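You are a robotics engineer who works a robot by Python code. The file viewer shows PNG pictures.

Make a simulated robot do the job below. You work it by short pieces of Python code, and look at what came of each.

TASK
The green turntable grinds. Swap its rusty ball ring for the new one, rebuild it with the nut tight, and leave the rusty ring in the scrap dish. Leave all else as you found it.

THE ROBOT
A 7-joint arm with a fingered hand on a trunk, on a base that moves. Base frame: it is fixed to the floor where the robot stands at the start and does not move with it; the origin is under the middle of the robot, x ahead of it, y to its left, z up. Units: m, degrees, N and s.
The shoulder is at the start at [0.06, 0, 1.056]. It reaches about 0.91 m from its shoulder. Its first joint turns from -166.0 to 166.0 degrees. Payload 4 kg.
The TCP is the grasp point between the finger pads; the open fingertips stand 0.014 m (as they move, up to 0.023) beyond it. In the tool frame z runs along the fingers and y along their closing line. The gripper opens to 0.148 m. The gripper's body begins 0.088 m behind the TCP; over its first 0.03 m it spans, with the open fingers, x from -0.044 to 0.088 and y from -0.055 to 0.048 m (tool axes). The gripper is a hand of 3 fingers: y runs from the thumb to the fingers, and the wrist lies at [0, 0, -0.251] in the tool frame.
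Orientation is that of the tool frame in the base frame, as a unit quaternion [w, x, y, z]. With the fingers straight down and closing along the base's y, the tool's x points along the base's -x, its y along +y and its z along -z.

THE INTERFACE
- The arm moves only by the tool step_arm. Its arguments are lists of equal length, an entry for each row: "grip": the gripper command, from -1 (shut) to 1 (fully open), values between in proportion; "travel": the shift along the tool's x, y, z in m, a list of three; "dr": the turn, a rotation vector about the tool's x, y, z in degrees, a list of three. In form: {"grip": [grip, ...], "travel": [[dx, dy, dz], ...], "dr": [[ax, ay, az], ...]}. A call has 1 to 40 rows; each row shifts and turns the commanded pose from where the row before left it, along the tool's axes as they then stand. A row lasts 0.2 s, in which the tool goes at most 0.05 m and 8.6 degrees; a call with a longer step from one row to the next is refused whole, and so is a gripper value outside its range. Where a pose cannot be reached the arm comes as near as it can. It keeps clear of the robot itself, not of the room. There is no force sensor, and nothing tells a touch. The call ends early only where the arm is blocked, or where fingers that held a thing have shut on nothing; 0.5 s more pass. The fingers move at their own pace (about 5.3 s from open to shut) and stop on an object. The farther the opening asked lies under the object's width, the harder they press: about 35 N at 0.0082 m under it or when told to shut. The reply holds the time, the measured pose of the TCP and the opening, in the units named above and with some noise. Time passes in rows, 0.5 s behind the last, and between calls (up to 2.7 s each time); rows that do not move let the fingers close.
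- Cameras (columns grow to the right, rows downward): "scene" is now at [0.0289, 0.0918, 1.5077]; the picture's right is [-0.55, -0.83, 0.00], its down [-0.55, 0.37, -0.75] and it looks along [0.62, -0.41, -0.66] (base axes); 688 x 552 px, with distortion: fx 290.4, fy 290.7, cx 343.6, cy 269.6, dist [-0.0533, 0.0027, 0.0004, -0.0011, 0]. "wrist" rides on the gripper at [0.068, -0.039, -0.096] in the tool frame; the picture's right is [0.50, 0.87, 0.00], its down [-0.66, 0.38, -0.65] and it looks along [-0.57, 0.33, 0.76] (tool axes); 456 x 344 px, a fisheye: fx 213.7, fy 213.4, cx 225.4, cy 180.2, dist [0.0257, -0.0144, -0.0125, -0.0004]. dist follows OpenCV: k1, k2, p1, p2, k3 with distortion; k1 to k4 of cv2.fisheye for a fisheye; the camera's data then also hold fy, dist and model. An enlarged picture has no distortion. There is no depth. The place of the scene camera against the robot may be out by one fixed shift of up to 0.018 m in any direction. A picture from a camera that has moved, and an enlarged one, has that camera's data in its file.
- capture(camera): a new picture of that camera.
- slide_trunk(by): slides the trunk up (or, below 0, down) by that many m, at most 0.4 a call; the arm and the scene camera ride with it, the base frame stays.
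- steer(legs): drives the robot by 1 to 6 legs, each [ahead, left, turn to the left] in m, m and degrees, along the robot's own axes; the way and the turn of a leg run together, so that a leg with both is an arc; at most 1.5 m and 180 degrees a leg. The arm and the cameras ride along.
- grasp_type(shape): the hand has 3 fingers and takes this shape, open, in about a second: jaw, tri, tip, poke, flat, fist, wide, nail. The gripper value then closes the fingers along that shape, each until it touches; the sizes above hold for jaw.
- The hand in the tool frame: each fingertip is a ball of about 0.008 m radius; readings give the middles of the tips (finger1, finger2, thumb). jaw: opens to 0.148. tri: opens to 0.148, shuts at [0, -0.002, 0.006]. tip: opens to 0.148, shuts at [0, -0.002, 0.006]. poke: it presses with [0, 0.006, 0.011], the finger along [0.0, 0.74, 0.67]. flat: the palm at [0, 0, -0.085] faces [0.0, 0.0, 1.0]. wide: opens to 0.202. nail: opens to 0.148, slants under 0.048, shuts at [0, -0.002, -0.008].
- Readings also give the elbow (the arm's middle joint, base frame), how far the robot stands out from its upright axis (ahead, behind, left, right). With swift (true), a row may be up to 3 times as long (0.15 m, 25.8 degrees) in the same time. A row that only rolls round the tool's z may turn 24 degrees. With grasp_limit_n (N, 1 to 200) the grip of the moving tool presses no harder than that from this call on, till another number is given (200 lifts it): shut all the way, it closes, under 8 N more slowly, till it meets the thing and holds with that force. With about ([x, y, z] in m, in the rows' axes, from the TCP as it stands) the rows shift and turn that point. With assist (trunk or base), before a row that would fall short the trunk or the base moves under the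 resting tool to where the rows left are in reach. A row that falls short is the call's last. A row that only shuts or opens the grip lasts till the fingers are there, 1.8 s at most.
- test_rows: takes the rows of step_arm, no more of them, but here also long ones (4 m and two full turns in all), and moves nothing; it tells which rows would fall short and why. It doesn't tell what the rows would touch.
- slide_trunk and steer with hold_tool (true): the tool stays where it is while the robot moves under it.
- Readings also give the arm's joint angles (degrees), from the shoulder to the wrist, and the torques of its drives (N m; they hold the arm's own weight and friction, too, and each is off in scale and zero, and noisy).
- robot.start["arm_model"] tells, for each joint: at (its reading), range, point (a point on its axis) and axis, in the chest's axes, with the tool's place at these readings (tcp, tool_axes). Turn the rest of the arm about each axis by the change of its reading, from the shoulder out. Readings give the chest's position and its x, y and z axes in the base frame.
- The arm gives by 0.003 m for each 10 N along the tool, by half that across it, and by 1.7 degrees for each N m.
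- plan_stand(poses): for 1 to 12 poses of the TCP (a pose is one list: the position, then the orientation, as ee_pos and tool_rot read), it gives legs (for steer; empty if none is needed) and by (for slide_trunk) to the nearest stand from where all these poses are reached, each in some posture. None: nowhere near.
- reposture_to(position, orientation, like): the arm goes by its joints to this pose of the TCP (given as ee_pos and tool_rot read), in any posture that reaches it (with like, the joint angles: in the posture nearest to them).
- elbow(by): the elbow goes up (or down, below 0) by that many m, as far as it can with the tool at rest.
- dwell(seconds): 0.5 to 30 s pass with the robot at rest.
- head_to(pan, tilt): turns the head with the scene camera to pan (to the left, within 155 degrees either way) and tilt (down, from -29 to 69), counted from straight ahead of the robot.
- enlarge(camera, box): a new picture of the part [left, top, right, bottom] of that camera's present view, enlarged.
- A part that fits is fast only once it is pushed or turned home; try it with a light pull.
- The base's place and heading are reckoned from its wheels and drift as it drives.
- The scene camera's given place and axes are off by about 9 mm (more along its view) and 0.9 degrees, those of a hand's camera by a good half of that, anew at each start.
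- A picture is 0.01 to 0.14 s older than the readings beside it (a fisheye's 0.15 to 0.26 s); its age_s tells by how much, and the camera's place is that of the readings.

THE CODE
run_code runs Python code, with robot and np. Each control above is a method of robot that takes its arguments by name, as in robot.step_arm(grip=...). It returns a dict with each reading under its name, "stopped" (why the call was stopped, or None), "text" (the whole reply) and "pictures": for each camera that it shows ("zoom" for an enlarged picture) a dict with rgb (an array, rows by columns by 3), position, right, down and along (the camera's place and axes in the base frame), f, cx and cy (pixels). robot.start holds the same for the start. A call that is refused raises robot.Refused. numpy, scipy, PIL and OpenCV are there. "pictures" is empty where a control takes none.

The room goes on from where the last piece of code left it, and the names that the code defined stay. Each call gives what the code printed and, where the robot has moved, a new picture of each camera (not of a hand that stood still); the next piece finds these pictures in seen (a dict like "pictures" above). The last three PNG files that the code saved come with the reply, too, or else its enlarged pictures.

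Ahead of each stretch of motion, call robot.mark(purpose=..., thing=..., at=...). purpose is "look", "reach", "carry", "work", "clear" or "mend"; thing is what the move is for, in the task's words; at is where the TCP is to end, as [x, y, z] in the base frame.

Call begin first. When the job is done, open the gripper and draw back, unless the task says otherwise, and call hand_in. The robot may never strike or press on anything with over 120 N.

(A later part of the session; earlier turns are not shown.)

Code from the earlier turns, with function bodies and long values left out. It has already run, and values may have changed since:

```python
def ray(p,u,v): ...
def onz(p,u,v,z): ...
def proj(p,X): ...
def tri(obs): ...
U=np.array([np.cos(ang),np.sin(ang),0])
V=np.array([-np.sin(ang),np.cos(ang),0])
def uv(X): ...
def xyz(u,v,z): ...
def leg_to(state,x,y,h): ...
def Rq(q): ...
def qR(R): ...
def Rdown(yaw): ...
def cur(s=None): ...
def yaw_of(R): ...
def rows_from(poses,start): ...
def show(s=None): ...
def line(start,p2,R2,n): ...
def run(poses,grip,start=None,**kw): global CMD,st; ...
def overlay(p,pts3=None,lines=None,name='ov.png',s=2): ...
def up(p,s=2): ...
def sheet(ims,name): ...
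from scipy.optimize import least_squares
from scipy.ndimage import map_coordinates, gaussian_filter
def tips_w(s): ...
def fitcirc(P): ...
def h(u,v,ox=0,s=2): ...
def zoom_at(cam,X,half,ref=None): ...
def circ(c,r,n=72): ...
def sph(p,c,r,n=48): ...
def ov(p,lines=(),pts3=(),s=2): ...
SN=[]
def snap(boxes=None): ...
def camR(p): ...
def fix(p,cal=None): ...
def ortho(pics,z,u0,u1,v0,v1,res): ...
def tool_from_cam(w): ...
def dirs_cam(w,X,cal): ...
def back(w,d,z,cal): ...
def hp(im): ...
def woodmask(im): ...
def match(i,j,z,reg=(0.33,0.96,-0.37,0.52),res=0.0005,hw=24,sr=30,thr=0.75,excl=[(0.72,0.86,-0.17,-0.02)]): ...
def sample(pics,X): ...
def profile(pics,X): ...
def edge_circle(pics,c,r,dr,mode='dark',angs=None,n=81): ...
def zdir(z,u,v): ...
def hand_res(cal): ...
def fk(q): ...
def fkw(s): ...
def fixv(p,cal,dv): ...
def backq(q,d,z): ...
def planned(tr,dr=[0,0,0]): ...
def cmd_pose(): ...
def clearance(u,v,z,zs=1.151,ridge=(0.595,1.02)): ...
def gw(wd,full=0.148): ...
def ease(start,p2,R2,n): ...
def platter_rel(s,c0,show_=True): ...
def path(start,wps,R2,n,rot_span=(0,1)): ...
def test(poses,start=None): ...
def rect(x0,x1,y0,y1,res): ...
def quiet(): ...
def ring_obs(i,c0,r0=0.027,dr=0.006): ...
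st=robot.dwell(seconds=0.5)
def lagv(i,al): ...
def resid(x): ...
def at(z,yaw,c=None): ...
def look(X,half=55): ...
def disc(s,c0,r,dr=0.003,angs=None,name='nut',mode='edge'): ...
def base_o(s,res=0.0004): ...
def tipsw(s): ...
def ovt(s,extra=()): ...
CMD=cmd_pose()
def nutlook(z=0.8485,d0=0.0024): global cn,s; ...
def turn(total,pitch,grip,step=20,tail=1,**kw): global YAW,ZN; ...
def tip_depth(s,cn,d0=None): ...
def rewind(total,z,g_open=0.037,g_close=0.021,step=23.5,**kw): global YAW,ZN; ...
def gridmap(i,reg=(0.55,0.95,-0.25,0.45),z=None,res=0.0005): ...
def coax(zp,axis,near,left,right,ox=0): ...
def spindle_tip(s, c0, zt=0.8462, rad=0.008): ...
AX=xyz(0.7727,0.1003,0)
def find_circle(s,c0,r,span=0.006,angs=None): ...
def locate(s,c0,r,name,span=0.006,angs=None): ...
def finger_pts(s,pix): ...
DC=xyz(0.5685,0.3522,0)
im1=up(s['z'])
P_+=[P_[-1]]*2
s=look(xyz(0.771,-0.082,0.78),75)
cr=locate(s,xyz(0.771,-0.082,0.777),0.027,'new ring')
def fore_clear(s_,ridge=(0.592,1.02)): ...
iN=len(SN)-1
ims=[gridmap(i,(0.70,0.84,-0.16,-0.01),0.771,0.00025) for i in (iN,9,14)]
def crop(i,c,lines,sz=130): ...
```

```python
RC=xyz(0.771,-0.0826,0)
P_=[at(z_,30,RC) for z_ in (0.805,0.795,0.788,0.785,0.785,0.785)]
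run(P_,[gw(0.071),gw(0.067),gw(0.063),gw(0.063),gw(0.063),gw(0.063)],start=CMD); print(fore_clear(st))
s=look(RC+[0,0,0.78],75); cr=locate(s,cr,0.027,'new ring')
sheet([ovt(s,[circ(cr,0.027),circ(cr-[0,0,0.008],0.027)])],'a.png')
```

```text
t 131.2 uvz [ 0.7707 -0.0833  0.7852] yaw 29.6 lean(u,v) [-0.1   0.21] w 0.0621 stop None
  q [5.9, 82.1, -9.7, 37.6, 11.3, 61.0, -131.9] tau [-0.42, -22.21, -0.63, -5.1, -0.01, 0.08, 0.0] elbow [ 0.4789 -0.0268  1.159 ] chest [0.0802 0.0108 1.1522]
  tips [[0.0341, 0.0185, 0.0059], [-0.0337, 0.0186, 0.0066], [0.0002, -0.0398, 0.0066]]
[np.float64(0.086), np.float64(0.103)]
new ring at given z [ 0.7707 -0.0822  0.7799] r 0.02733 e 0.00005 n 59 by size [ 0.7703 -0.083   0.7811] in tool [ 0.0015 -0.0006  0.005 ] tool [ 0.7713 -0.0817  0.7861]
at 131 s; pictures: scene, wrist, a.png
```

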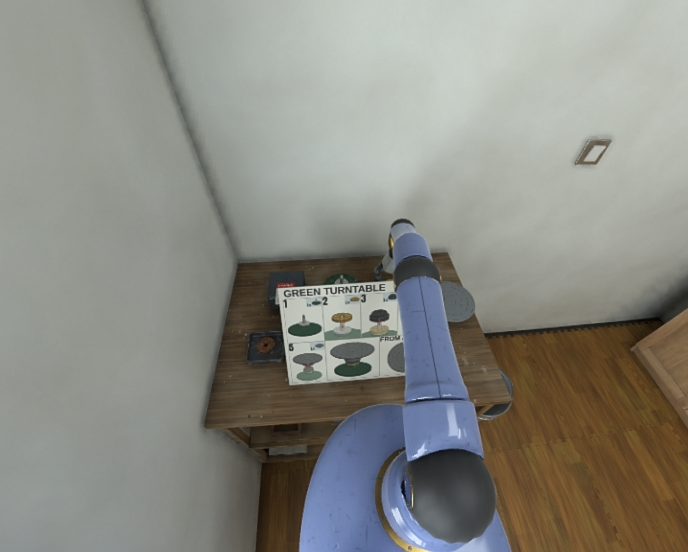

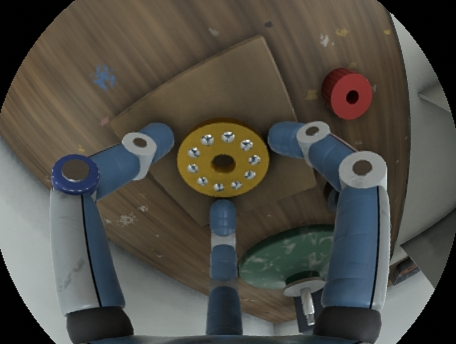

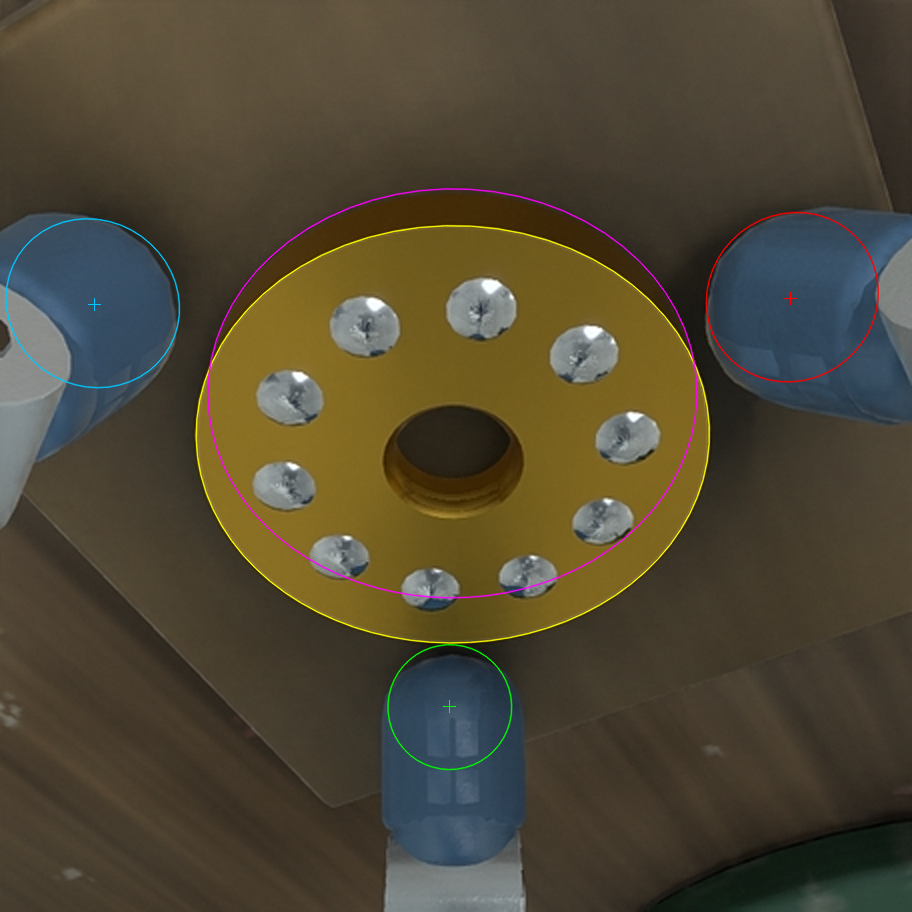

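```python
P_=[at(0.7844,30,RC)]*3
run(P_,gw(0.046),start=CMD,grasp_limit_n=9)
s=look(RC+[0,0,0.78],75); cr=locate(s,cr,0.027,'new ring'); im1=ovt(s,[circ(cr,0.027),circ(cr-[0,0,0.008],0.027)])
assert 0.0475<st['grip_width']<0.057
robot.mark(purpose="carry",thing="new ball ring",at=at(0.814,0)[0].tolist())
run([at(z_,30,RC) for z_ in (0.787,0.792,0.797,0.797,0.797)],gw(0.046),start=CMD)
s=look(RC+[0,0,0.79],75); cr=locate(s,cr+[0,0,0.011],0.027,'new ring')
sheet([im1,ovt(s,[circ(cr,0.027),circ(cr-[0,0,0.008],0.027)])],'a.png')
```

```text
t 132.5 uvz [ 0.7708 -0.0813  0.7844] yaw 29.6 lean(u,v) [-0.1   0.21] w 0.0494 stop None
  q [5.9, 82.1, -9.7, 37.5, 11.3, 61.0, -131.9] tau [-0.12, -22.52, -0.68, -4.56, -0.06, -0.14, 0.01] elbow [ 0.4767 -0.0261  1.1632] chest [0.0799 0.0108 1.1522]
  tips [[0.0282, 0.0159, 0.0053], [-0.0276, 0.0162, 0.0047], [-0.0004, -0.0311, 0.0041]]
new ring at given z [ 0.7701 -0.0812  0.7811] r 0.02702 e 0.00005 n 49 by size [ 0.7701 -0.0812  0.7812] in tool [0.0008 0.0007 0.0044] tool [ 0.7711 -0.0815  0.7856]
t 134.0 uvz [ 0.7704 -0.0826  0.7966] yaw 29.6 lean(u,v) [-0.1   0.21] w 0.0435 stop None
  q [5.7, 80.1, -9.6, 39.6, 11.1, 60.9, -132.0] tau [-0.16, -23.05, -0.83, -5.57, 0.0, 0.05, 0.01] elbow [ 0.4744 -0.0257  1.1732] chest [0.0802 0.0108 1.1522]
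  tips [[0.0261, 0.0149, 0.0066], [-0.0264, 0.0148, 0.0054], [0.0003, -0.0304, 0.006]]
new ring at given z [ 0.7711 -0.0842  0.7891] r 0.02701 e 0.00043 n 60 by size [ 0.771  -0.0843  0.7891] in tool [ 0.002  -0.0038  0.0076] tool [ 0.7709 -0.08    0.7968]
at 134 s; pictures: scene, wrist, a.png
```

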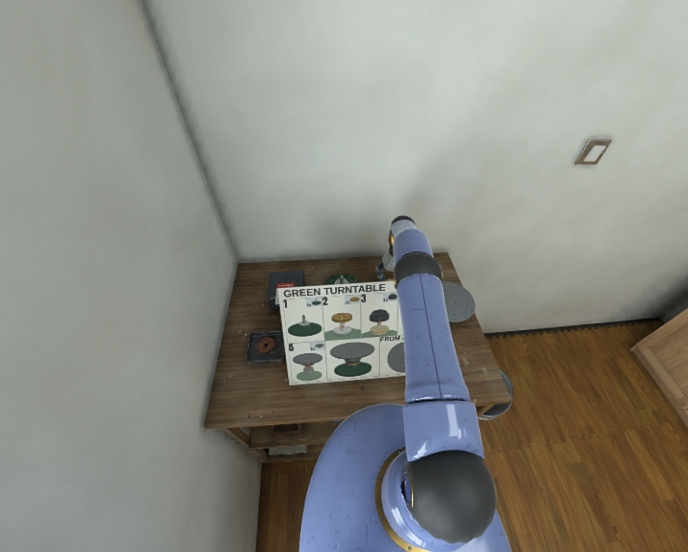

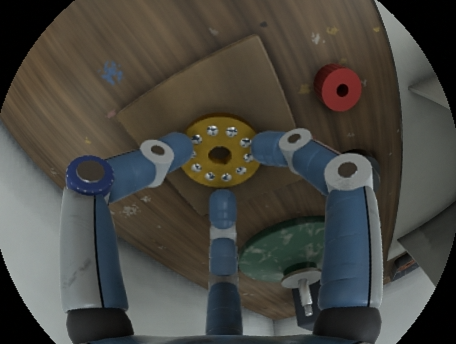

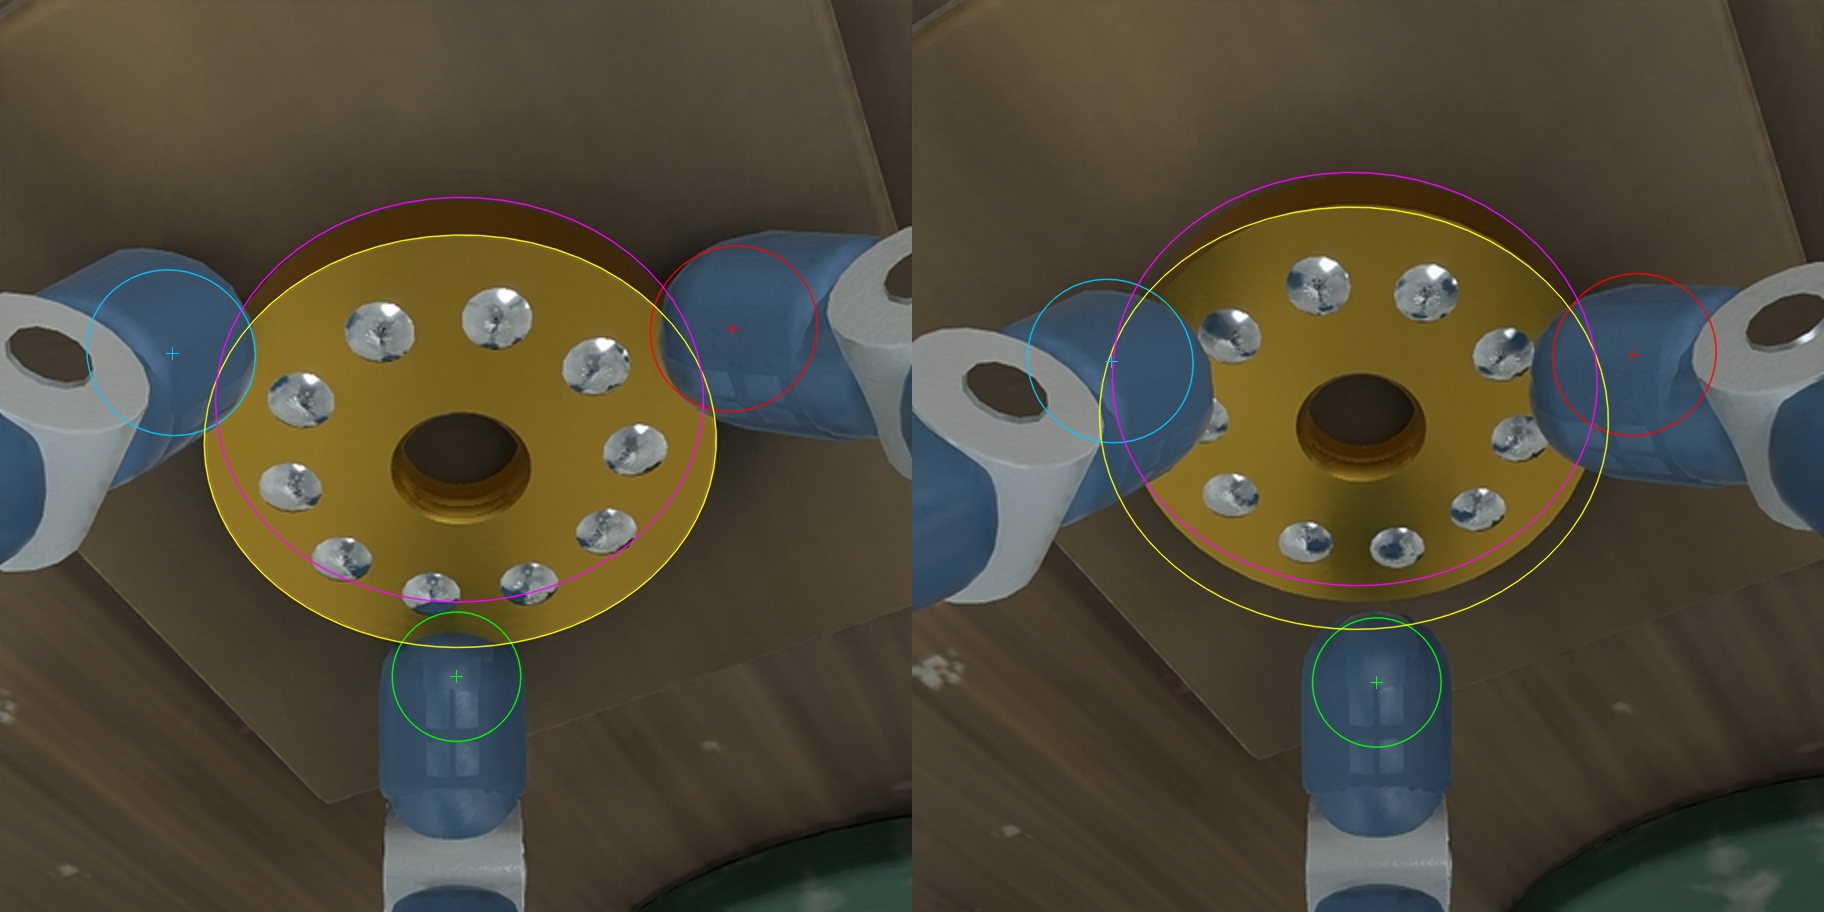

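```python
cr=locate(s,RC+[0,0,0.780],0.027,'new ring')
robot.mark(purpose="mend",thing="new ball ring",at=(RC+[0,0,0.78]).tolist())
run([at(z_,30,RC) for z_ in (0.804,0.81)],gw(0.055),start=CMD)
st=robot.grasp_type(shape='nail'); show()
for w_ in (0.10,0.066):
    run([CMD],gw(w_),start=CMD)
s=look(RC+[0,0,0.80],95); cr=locate(s,RC+[0,0,0.780],0.027,'new ring')
sheet([ovt(s,[circ(cr,0.027)])],'a.png')
```

```text
new ring at given z [ 0.7726 -0.0807  0.78  ] r 0.02703 e 0.00005 n 46 by size [ 0.7725 -0.0808  0.7801] in tool [-0.0009 -0.0015  0.0166] tool [ 0.7709 -0.08    0.7968]
t 134.8 uvz [ 0.7706 -0.0816  0.809 ] yaw 29.6 lean(u,v) [-0.05  0.1 ] w 0.0539 stop None
  q [5.7, 78.1, -9.6, 41.5, 10.9, 61.0, -132.2] tau [-0.49, -23.68, -0.55, -5.05, 0.0, 0.01, 0.02] elbow [ 0.4716 -0.0273  1.1822] chest [0.0802 0.0107 1.1522]
  tips [[0.0312, 0.0175, 0.006], [-0.0297, 0.0164, 0.0065], [0.0, -0.0355, 0.0056]]
t 135.7 uvz [ 0.7705 -0.0814  0.8088] yaw 29.6 lean(u,v) [-0.1   0.21] w 0.1427 stop None
  q [5.7, 78.1, -9.6, 41.4, 10.9, 61.1, -132.2] tau [-0.18, -23.43, -0.7, -5.33, -0.01, 0.02, -0.03] elbow [ 0.4716 -0.0273  1.1822] chest [0.0802 0.0108 1.1522]
  tips [[0.0699, 0.0411, 0.0057], [-0.0706, 0.0408, 0.0065], [-0.0001, -0.0822, 0.0066]]
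t 137.5 uvz [ 0.7705 -0.0814  0.8088] yaw 29.6 lean(u,v) [-0.1   0.21] w 0.099 stop None
  q [5.7, 78.1, -9.6, 41.4, 10.9, 61.1, -132.2] tau [-0.01, -23.46, -0.9, -5.13, 0.01, 0.02, -0.02] elbow [ 0.4716 -0.0273  1.1822] chest [0.0802 0.0108 1.1522]
  tips [[0.0496, 0.0281, 0.0063], [-0.0486, 0.0284, 0.0053], [0.0005, -0.0579, 0.0065]]
t 139.0 uvz [ 0.7705 -0.0814  0.8088] yaw 29.6 lean(u,v) [-0.1   0.21] w 0.0673 stop None
  q [5.7, 78.1, -9.6, 41.4, 10.9, 61.1, -132.2] tau [-0.27, -23.4, -0.74, -5.37, -0.02, 0.0, -0.04] elbow [ 0.4716 -0.0273  1.1822] chest [0.0802 0.0108 1.1522]
  tips [[0.0321, 0.0174, 0.0033], [-0.0322, 0.0193, 0.0025], [0.0005, -0.039, 0.0026]]
new ring at given z [ 0.7734 -0.082   0.7781] r 0.02718 e 0.00007 n 55 by size [ 0.7731 -0.0825  0.7789] in tool [-0.0019 -0.0014  0.0289] tool [ 0.7707 -0.0823  0.8079]
at 139 s; pictures: scene, wrist, a.png
```

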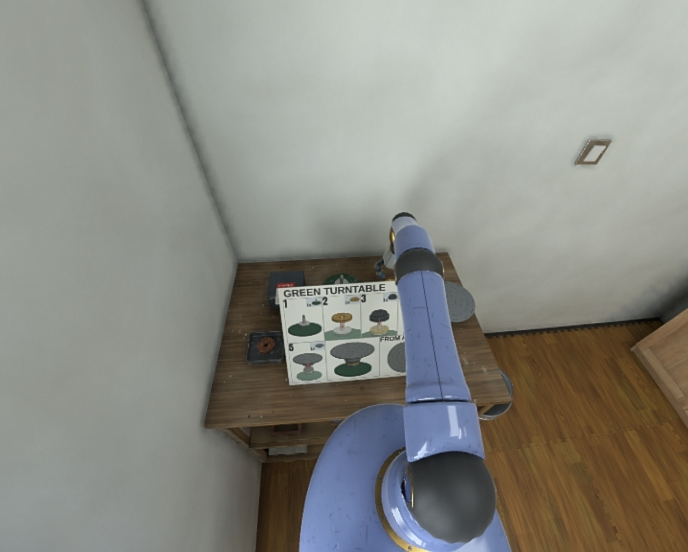

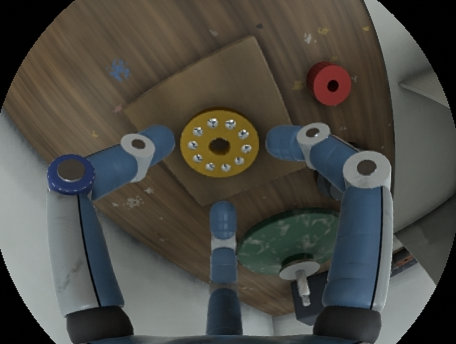

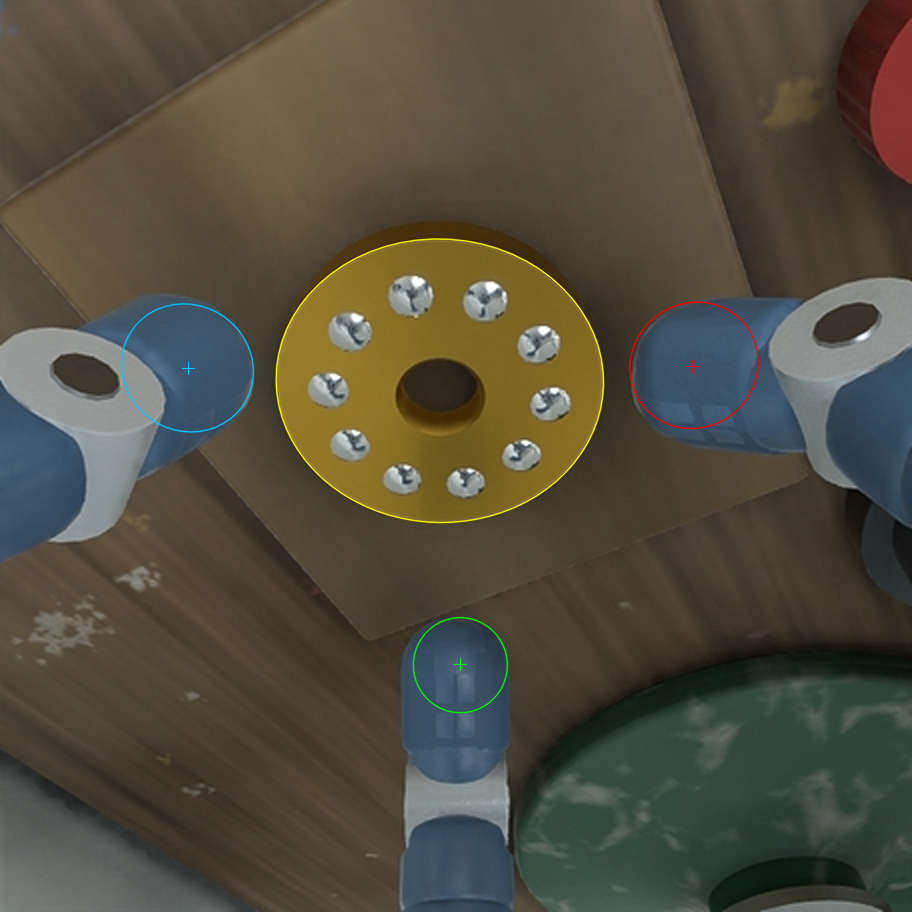

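```python
RC=xyz(0.7732,-0.0829,0)
run([at(z_,30,RC) for z_ in (0.803,0.796,0.792,0.792,0.792)],gw(0.066),start=CMD)
s=look(RC+[0,0,0.79],95); cr=locate(s,RC+[0,0,0.780],0.027,'new ring')
zz=[fix(zoom_at('wrist',t,38,s['w'])) for t in tipsw(s)]
sheet([ovt(s,[circ(cr,0.027)])],'a.png')
sheet([ov(z,[sph(z,t,0.008)],[t],s=1.3) for z,t in zip(zz,tipsw(s))],'b.png')
```

```text
t 140.2 uvz [ 0.7725 -0.0818  0.7917] yaw 29.6 lean(u,v) [-0.1   0.21] w 0.0662 stop None
  q [6.0, 81.4, -9.4, 37.6, 10.8, 61.6, -131.8] tau [-0.15, -24.03, -0.65, -4.93, -0.01, -0.07, -0.01] elbow [ 0.4742 -0.0281  1.1648] chest [0.0802 0.0108 1.1522]
  tips [[0.0354, 0.0207, 0.0023], [-0.0345, 0.0203, 0.0022], [-0.0001, -0.0412, 0.0026]]
new ring at given z [ 0.7733 -0.0819  0.78  ] r 0.02699 e 0.00006 n 58 by size [ 0.7733 -0.0818  0.78  ] in tool [ 0.0002 -0.0002  0.0117] tool [ 0.7733 -0.0816  0.7917]
at 140 s; pictures: scene, wrist, a.png, b.png
```

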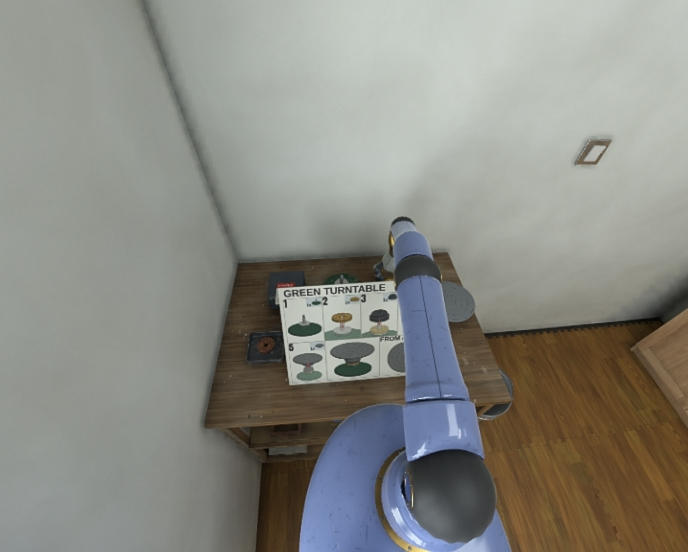

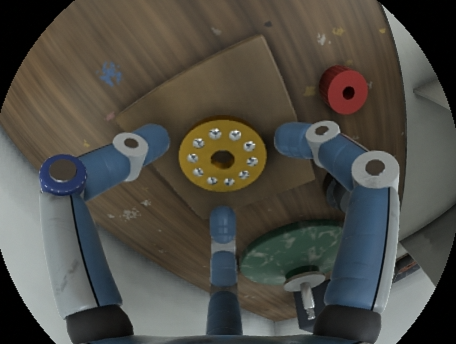

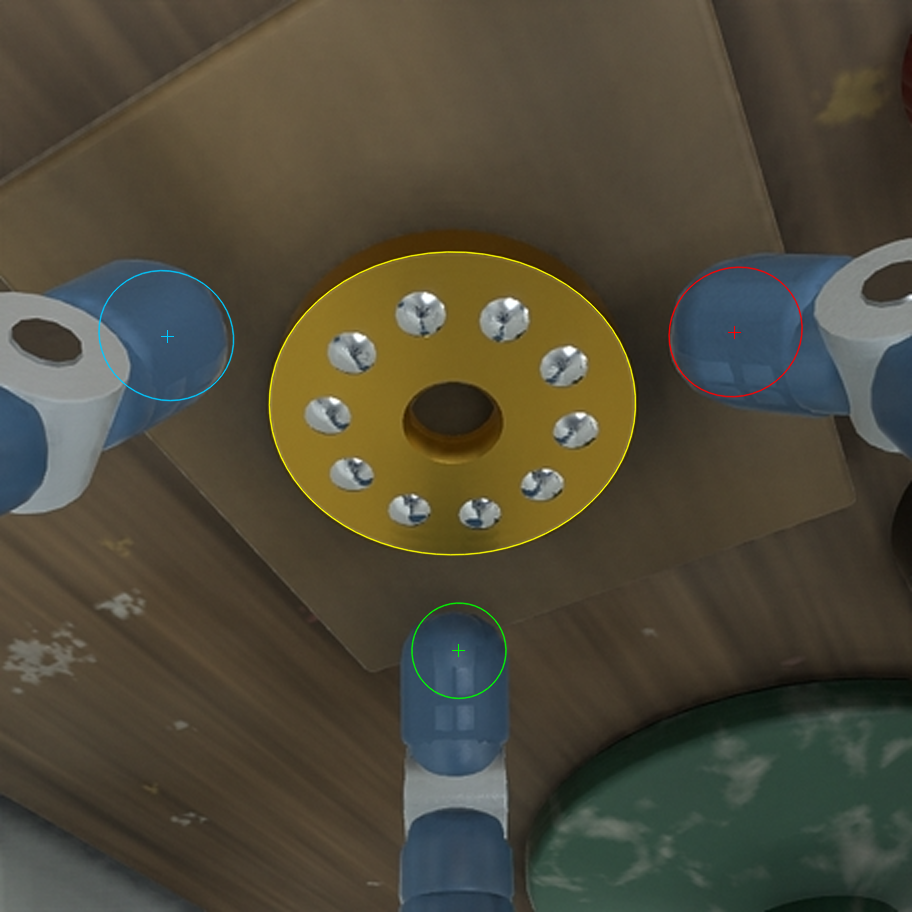

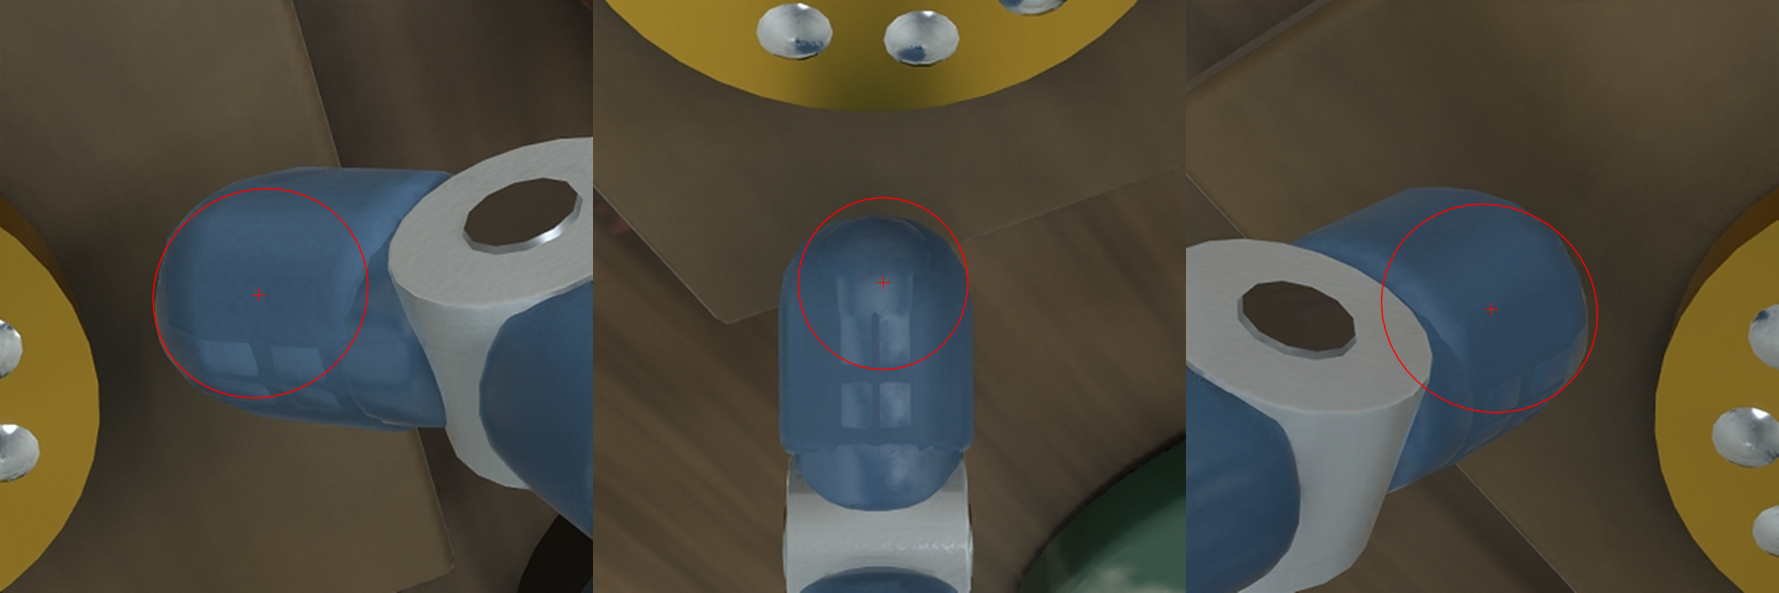

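```python
run([at(z_,30,RC) for z_ in (0.7915,0.791,0.790,0.788,0.786,0.784,0.783,0.783)],gw(0.059),start=CMD)
s=look(RC+[0,0,0.785],95); cr=locate(s,RC+[0,0,0.780],0.027,'new ring')
sheet([ovt(s,[circ(cr,0.027)])],'a.png'); print(fore_clear(st))
```

```text
t 142.6 uvz [ 0.7723 -0.081   0.7829] yaw 29.6 lean(u,v) [-0.1   0.21] w 0.0588 stop None
  q [6.1, 82.8, -9.3, 36.5, 10.7, 61.3, -131.6] tau [-0.14, -23.92, -0.56, -4.98, -0.03, -0.09, -0.03] elbow [ 0.4759 -0.0245  1.1565] chest [0.0802 0.0107 1.1522]
  tips [[0.0318, 0.018, -0.0006], [-0.0331, 0.019, -0.0024], [0.0, -0.038, -0.0022]]
new ring at given z [ 0.7733 -0.0802  0.7785] r 0.02712 e 0.00006 n 57 by size [ 0.7731 -0.0805  0.779 ] in tool [ 0.     -0.0007  0.0032] tool [ 0.7728 -0.08    0.7822]
[np.float64(0.083), np.float64(0.101)]
at 143 s; pictures: scene, wrist, a.png
```

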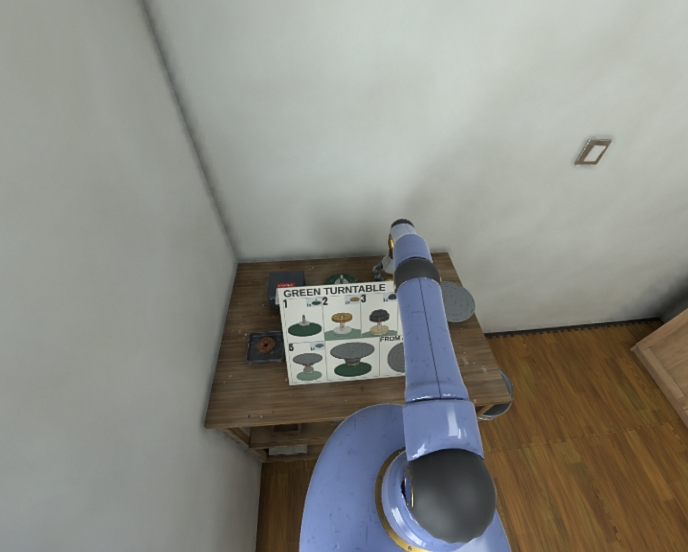

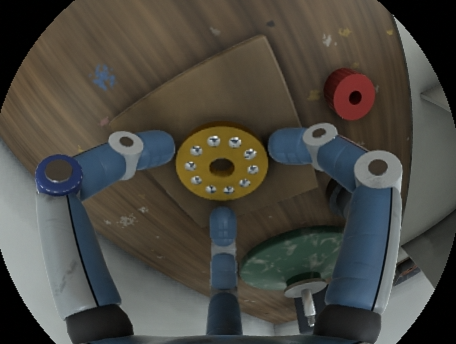

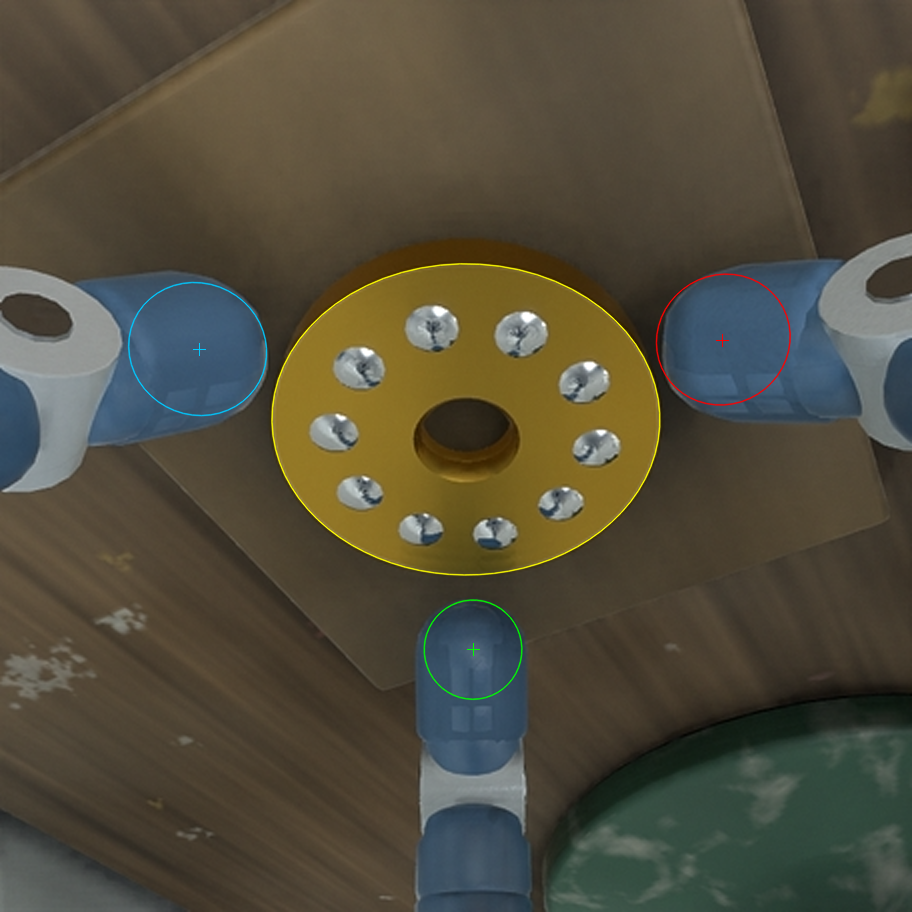

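```python
run([at(z_,30,RC) for z_ in (0.780,0.778)],gw(0.059),start=CMD)
if st['joint torques'][1]<-22.5: run([at(z_,30,RC) for z_ in (0.776,0.775,0.775)],gw(0.059),start=CMD)
s=look(RC+[0,0,0.785],95); cr=locate(s,RC+[0,0,0.780],0.027,'new ring')
sheet([ovt(s,[circ(cr,0.027)])],'a.png'); print(fore_clear(st))
```

```text
t 143.3 uvz [ 0.7718 -0.0825  0.7787] yaw 29.6 lean(u,v) [-0.1   0.21] w 0.0588 stop None
  q [6.2, 83.6, -9.2, 35.5, 10.7, 61.4, -131.5] tau [-0.05, -24.03, -0.67, -5.18, 0.01, -0.08, -0.02] elbow [ 0.4771 -0.0279  1.1535] chest [0.0803 0.0108 1.1522]
  tips [[0.0318, 0.018, -0.0006], [-0.0331, 0.019, -0.0024], [0.0, -0.038, -0.0022]]
t 144.4 uvz [ 0.7727 -0.0819  0.7762] yaw 29.5 lean(u,v) [0. 0.] w 0.0584 stop None
  q [6.1, 83.8, -9.3, 35.3, 10.6, 61.2, -131.4] tau [-0.97, -20.45, -0.47, -3.53, 0.14, -0.05, 0.02] elbow [ 0.4755 -0.0275  1.1516] chest [0.0797 0.0108 1.1523]
  tips [[0.0318, 0.0195, -0.0016], [-0.0331, 0.019, -0.0024], [-0.0004, -0.0368, -0.0025]]
new ring at given z [ 0.7735 -0.0826  0.78  ] r 0.02704 e 0.00006 n 59 by size [ 0.7735 -0.0826  0.7801] in tool [ 0.0001 -0.0001 -0.003 ] tool [ 0.7735 -0.0825  0.7771]
[np.float64(0.078), np.float64(0.096)]
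at 144 s; pictures: scene, wrist, a.png
```

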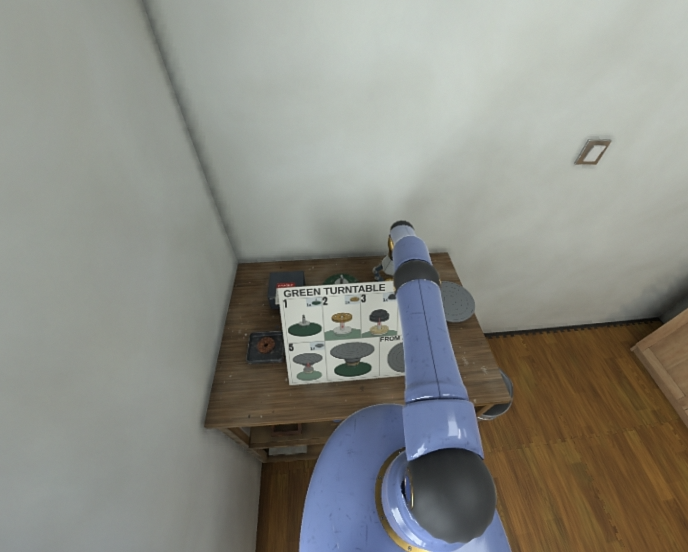

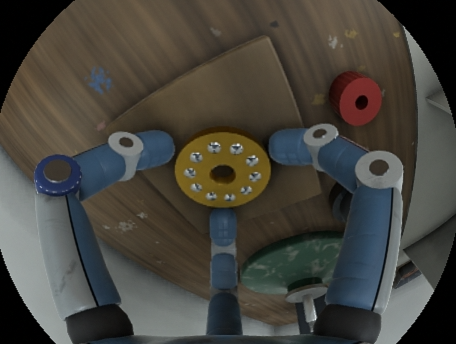

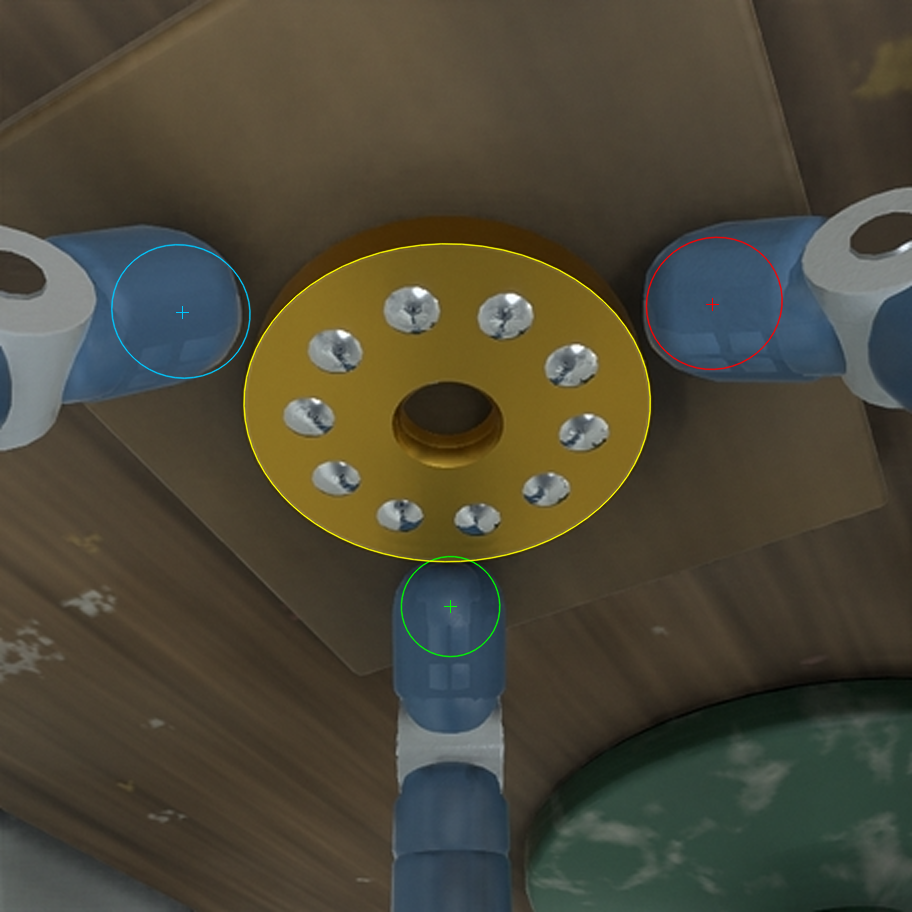

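```python
run([at(z_,30,RC) for z_ in (0.7733,0.7718,0.7705,0.7705,0.7705)],[gw(0.0555),gw(0.052),gw(0.046),gw(0.046),gw(0.046)],start=CMD,grasp_limit_n=8)
s=look(RC+[0,0,0.785],75); cr=locate(s,RC+[0,0,0.781],0.027,'new ring')
sheet([ovt(s,[circ(cr,0.027)])],'a.png'); print(fore_clear(st))
```

```text
t 145.5 uvz [ 0.7739 -0.0839  0.7745] yaw 29.7 lean(u,v) [0.1  0.05] w 0.0534 stop None
  q [6.3, 84.6, -9.2, 34.1, 10.6, 61.7, -131.4] tau [-0.17, -18.38, 0.09, -3.78, 0.23, 0.11, -0.02] elbow [ 0.4761 -0.0279  1.147 ] chest [0.0796 0.0108 1.1522]
  tips [[0.0287, 0.0155, -0.004], [-0.0278, 0.0151, -0.0041], [0.0, -0.0336, -0.0036]]
new ring at given z [ 0.7748 -0.0838  0.7797] r 0.02699 e 0.00011 n 47 by size [ 0.7748 -0.0837  0.7796] in tool [ 0.0003 -0.0011 -0.0058] tool [ 0.7745 -0.0826  0.7738]
[np.float64(0.075), np.float64(0.093)]
at 146 s; pictures: scene, wrist, a.png
```

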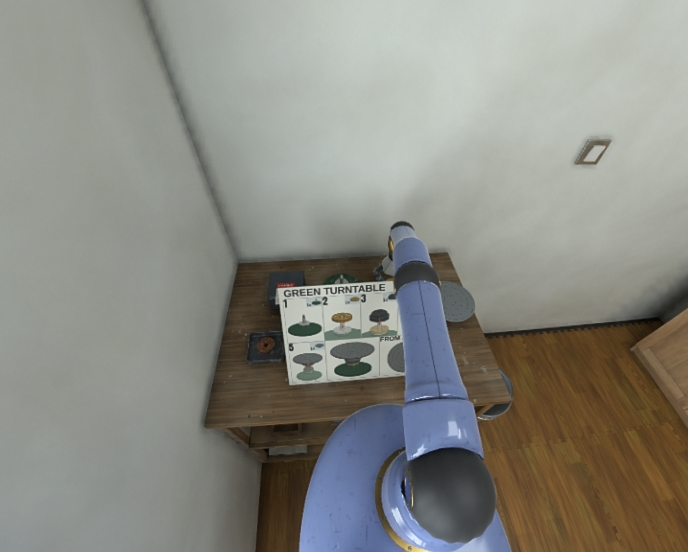

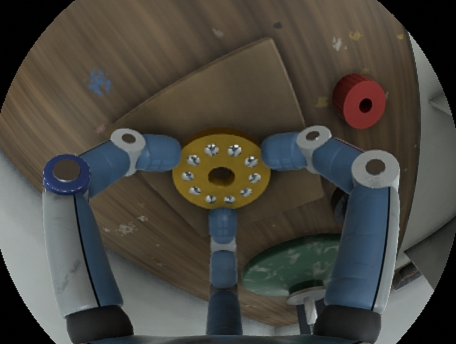

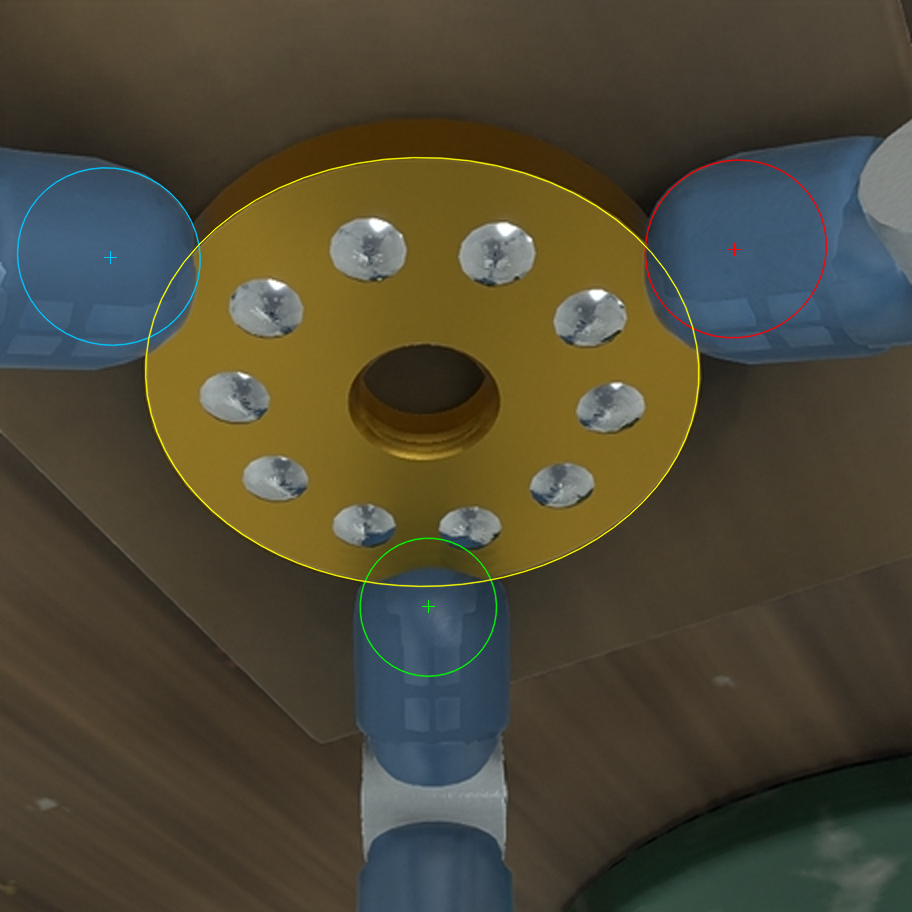

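```python
robot.mark(purpose="carry",thing="new ball ring",at=at(0.805,0)[0].tolist())
run([at(z_,30,RC) for z_ in (0.773,0.777,0.782,0.785,0.785)],gw(0.046),start=CMD)
s=look(RC+[0,0,0.79],75); cr=locate(s,RC+[0,0,0.7905],0.027,'new ring')
sheet([ovt(s,[circ(cr,0.027)])],'a.png')
```

```text
t 146.8 uvz [ 0.7737 -0.0823  0.7849] yaw 29.7 lean(u,v) [0.   0.26] w 0.0535 stop None
  q [6.2, 82.5, -9.1, 36.5, 10.5, 61.5, -131.6] tau [-0.17, -25.14, -0.7, -5.62, -0.02, 0.1, 0.05] elbow [ 0.4771 -0.0292  1.1593] chest [0.0803 0.0107 1.1522]
  tips [[0.0284, 0.0158, -0.0039], [-0.0273, 0.0158, -0.0037], [0.0, -0.0336, -0.0036]]
new ring at given z [ 0.7735 -0.0832  0.7905] r 0.02711 e 0.00019 n 53 by size [ 0.7734 -0.0835  0.7909] in tool [ 0.0003 -0.0013 -0.0053] tool [ 0.773  -0.0822  0.7855]
at 147 s; pictures: scene, wrist, a.png
```

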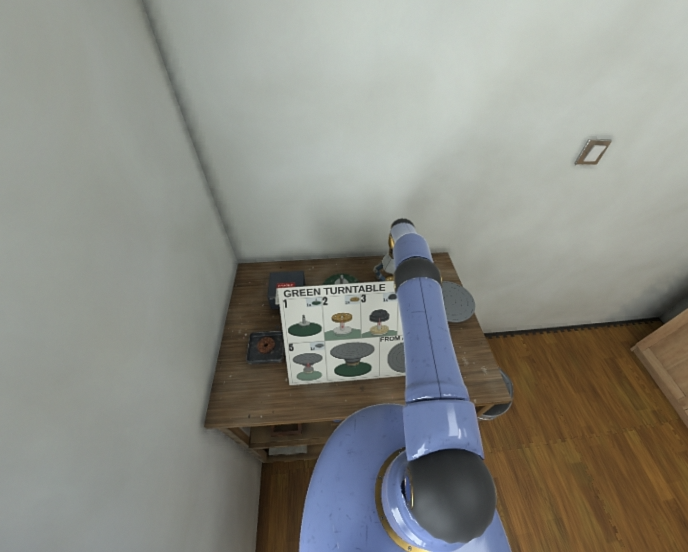

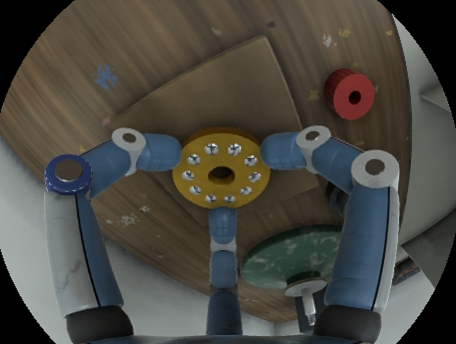

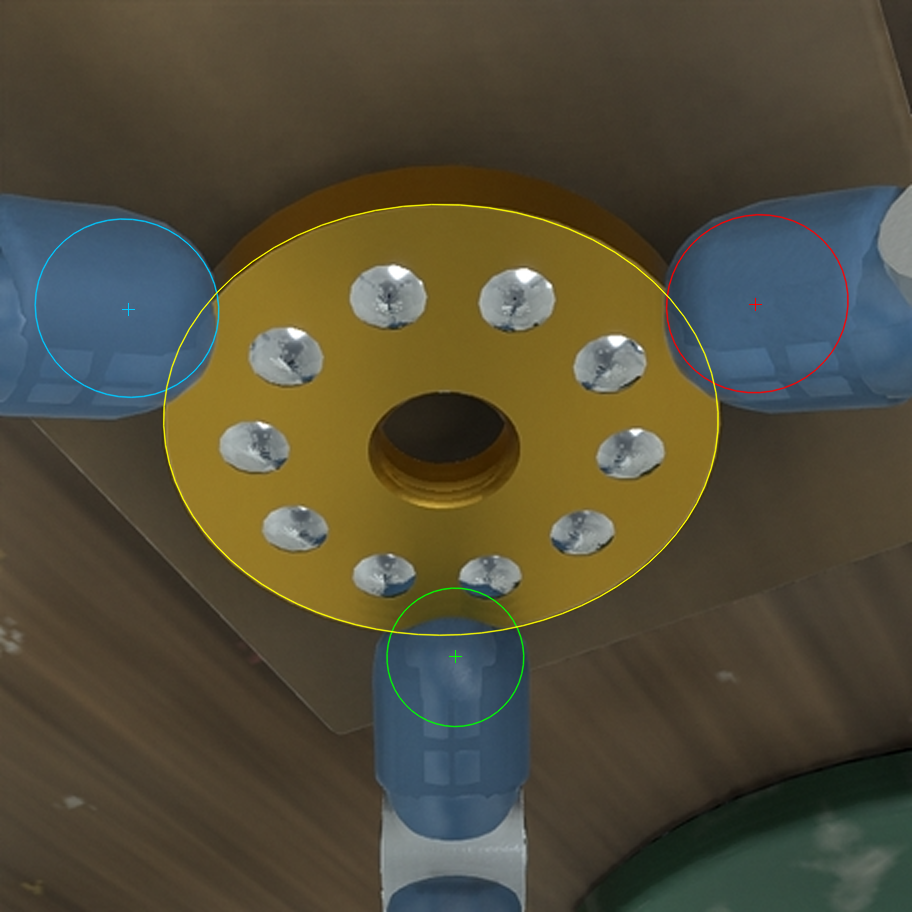

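```python
def pose_disc(s,c0,r,name,dr=0.0009,skip=22):
    z=fix(s['z']); p,R=tool_from_cam(s['w'])
    fa=[np.degrees(np.arctan2((t-p)@V,(t-p)@U)) for t in tipsw(s)]
    angs=[a for a in np.arange(0,360,3) if min(abs((a-f+180)%360-180) for f in fa)>skip]
    pts=[]
    for a_ in np.radians(angs):
        e=np.cos(a_)*U+np.sin(a_)*V; rr=np.linspace(r-dr,r+dr,61); X=c0+np.outer(rr,e); I=profile([z],X)
        if I is None: continue
        k=np.linalg.norm(np.gradient(gaussian_filter(I,(3,0)),axis=0),axis=1).argmax(); pts.append(X[k])
    D=np.array(pts)-z['position']
    def res(x):
        n=np.array([x[3],x[4],1]); P=z['position']+D*(((x[:3]-z['position'])@n)/(D@n))[:,None]; return np.linalg.norm(P-x[:3],axis=1)-r
    so=least_squares(res,np.r_[c0,0,0],loss='cauchy',f_scale=0.00008,x_scale=[1e-3]*3+[0.02]*2); x=so.x
    print(name,uv(x[:3]),'tilt(u,v)',np.degrees(uv(np.r_[x[3:],0])[:2]).round(2),'in tool',R.inv().apply(x[:3]-p),'from tool',uv(x[:3]-p),'mad %.5f'%np.median(abs(so.fun))); return x
pose_disc(SN[-2],xyz(0.7748,-0.0837,0.7796),0.027,'ring'); xr=pose_disc(s,cr,0.027,'ring')
run([at(z_,30,RC) for z_ in (0.791,0.797,0.80)],gw(0.046),start=CMD)
s=look(RC+[0,0,0.805],75); cr=locate(s,RC+[0,0,0.8055],0.027,'new ring'); xr=pose_disc(s,cr,0.027,'ring'); quiet()
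```

```text
ring [ 0.7746 -0.0839  0.7799] tilt(u,v) [-0.3   0.82] in tool [ 0.0005 -0.0012 -0.0061] from tool [ 0.0001 -0.0013  0.0061] mad 0.00003
ring [ 0.7731 -0.0835  0.791 ] tilt(u,v) [-0.98  0.83] in tool [ 0.0006 -0.0011 -0.0055] from tool [ 0.0001 -0.0013  0.0055] mad 0.00002
t 147.7 uvz [ 0.7726 -0.0821  0.8005] yaw 29.7 lean(u,v) [0.   0.26] w 0.0535 stop None
  q [6.1, 80.0, -9.0, 39.0, 10.3, 61.5, -131.8] tau [-0.28, -23.76, -0.25, -5.66, -0.02, 0.07, 0.02] elbow [ 0.4723 -0.0263  1.1748] chest [0.0802 0.0108 1.1522]
  tips [[0.0284, 0.0158, -0.0039], [-0.0273, 0.0158, -0.0037], [0.0004, -0.0324, -0.0039]]
new ring at given z [ 0.773  -0.0826  0.8055] r 0.02698 e 0.00036 n 60 by size [ 0.7731 -0.0826  0.8054] in tool [-0.0001 -0.0011 -0.005 ] tool [ 0.7724 -0.0817  0.8004]
ring [ 0.7724 -0.0827  0.8061] tilt(u,v) [-1.63  1.86] in tool [ 0.0006 -0.0008 -0.0057] from tool [-0.0001 -0.001   0.0056] mad 0.00002
at 148 s; pictures: scene, wrist, q.png
```

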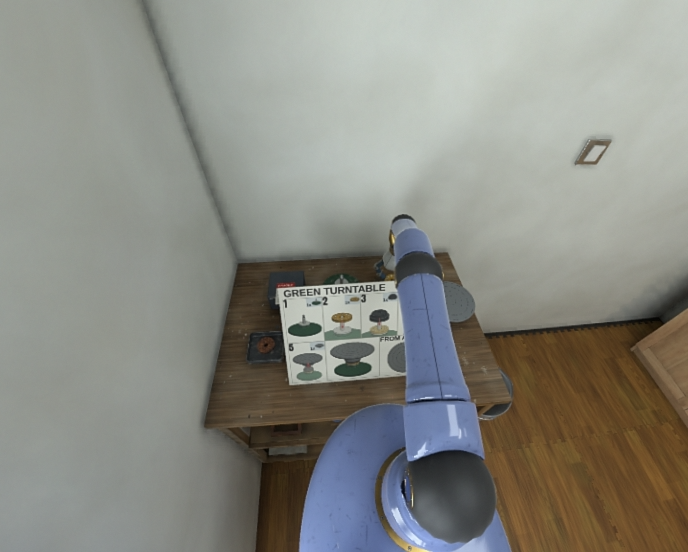

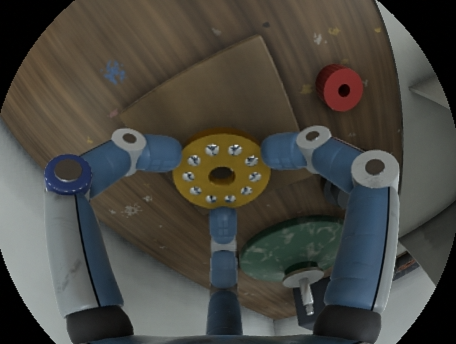

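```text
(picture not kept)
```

```python
AXC=xyz(0.7714,0.0997,0)
P_=path(CMD,[(0.772,-0.045,0.838),(0.771,0.02,0.864),(0.7714,0.0997,0.863)],Rdown(30),10)
P_+=[at(z_,30) for z_ in (0.859,0.852,0.845,0.841)]
if test(P_): run(P_,gw(0.046),start=CMD)
s=look(AX+[0,0,0.84],75); cr=locate(s,AX+[0,0,0.847],0.027,'new ring'); xr=pose_disc(s,cr,0.027,'ring')
sheet([ovt(s,[circ(xr[:3],0.027)])],'a.png')
```

```text
max step 0.0258 0.0
every row is in reach
t 150.9 uvz [0.772  0.0991 0.8402] yaw 29.7 lean(u,v) [0.   0.26] w 0.0536 stop None
  q [-11.1, 74.8, -10.2, 42.9, 11.3, 63.0, -116.0] tau [0.14, -23.96, -0.76, -5.6, -0.02, -0.09, -0.01] elbow [0.4696 0.0689 1.2084] chest [0.0804 0.0102 1.154 ]
  tips [[0.027, 0.0163, -0.0034], [-0.0273, 0.0158, -0.0037], [0.0004, -0.0324, -0.0039]]
new ring at given z [0.7738 0.101  0.8456] r 0.02707 e 0.00036 n 58 by size [0.7737 0.1008 0.8459] in tool [-0.0004 -0.0008 -0.0048] tool [0.773  0.1014 0.8411]
ring [0.773  0.1004 0.8469] tilt(u,v) [-1.28  2.03] in tool [ 0.0004 -0.0008 -0.0057] from tool [ 0.     -0.0009  0.0057] mad 0.00002
at 151 s; pictures: scene, wrist, a.png
```

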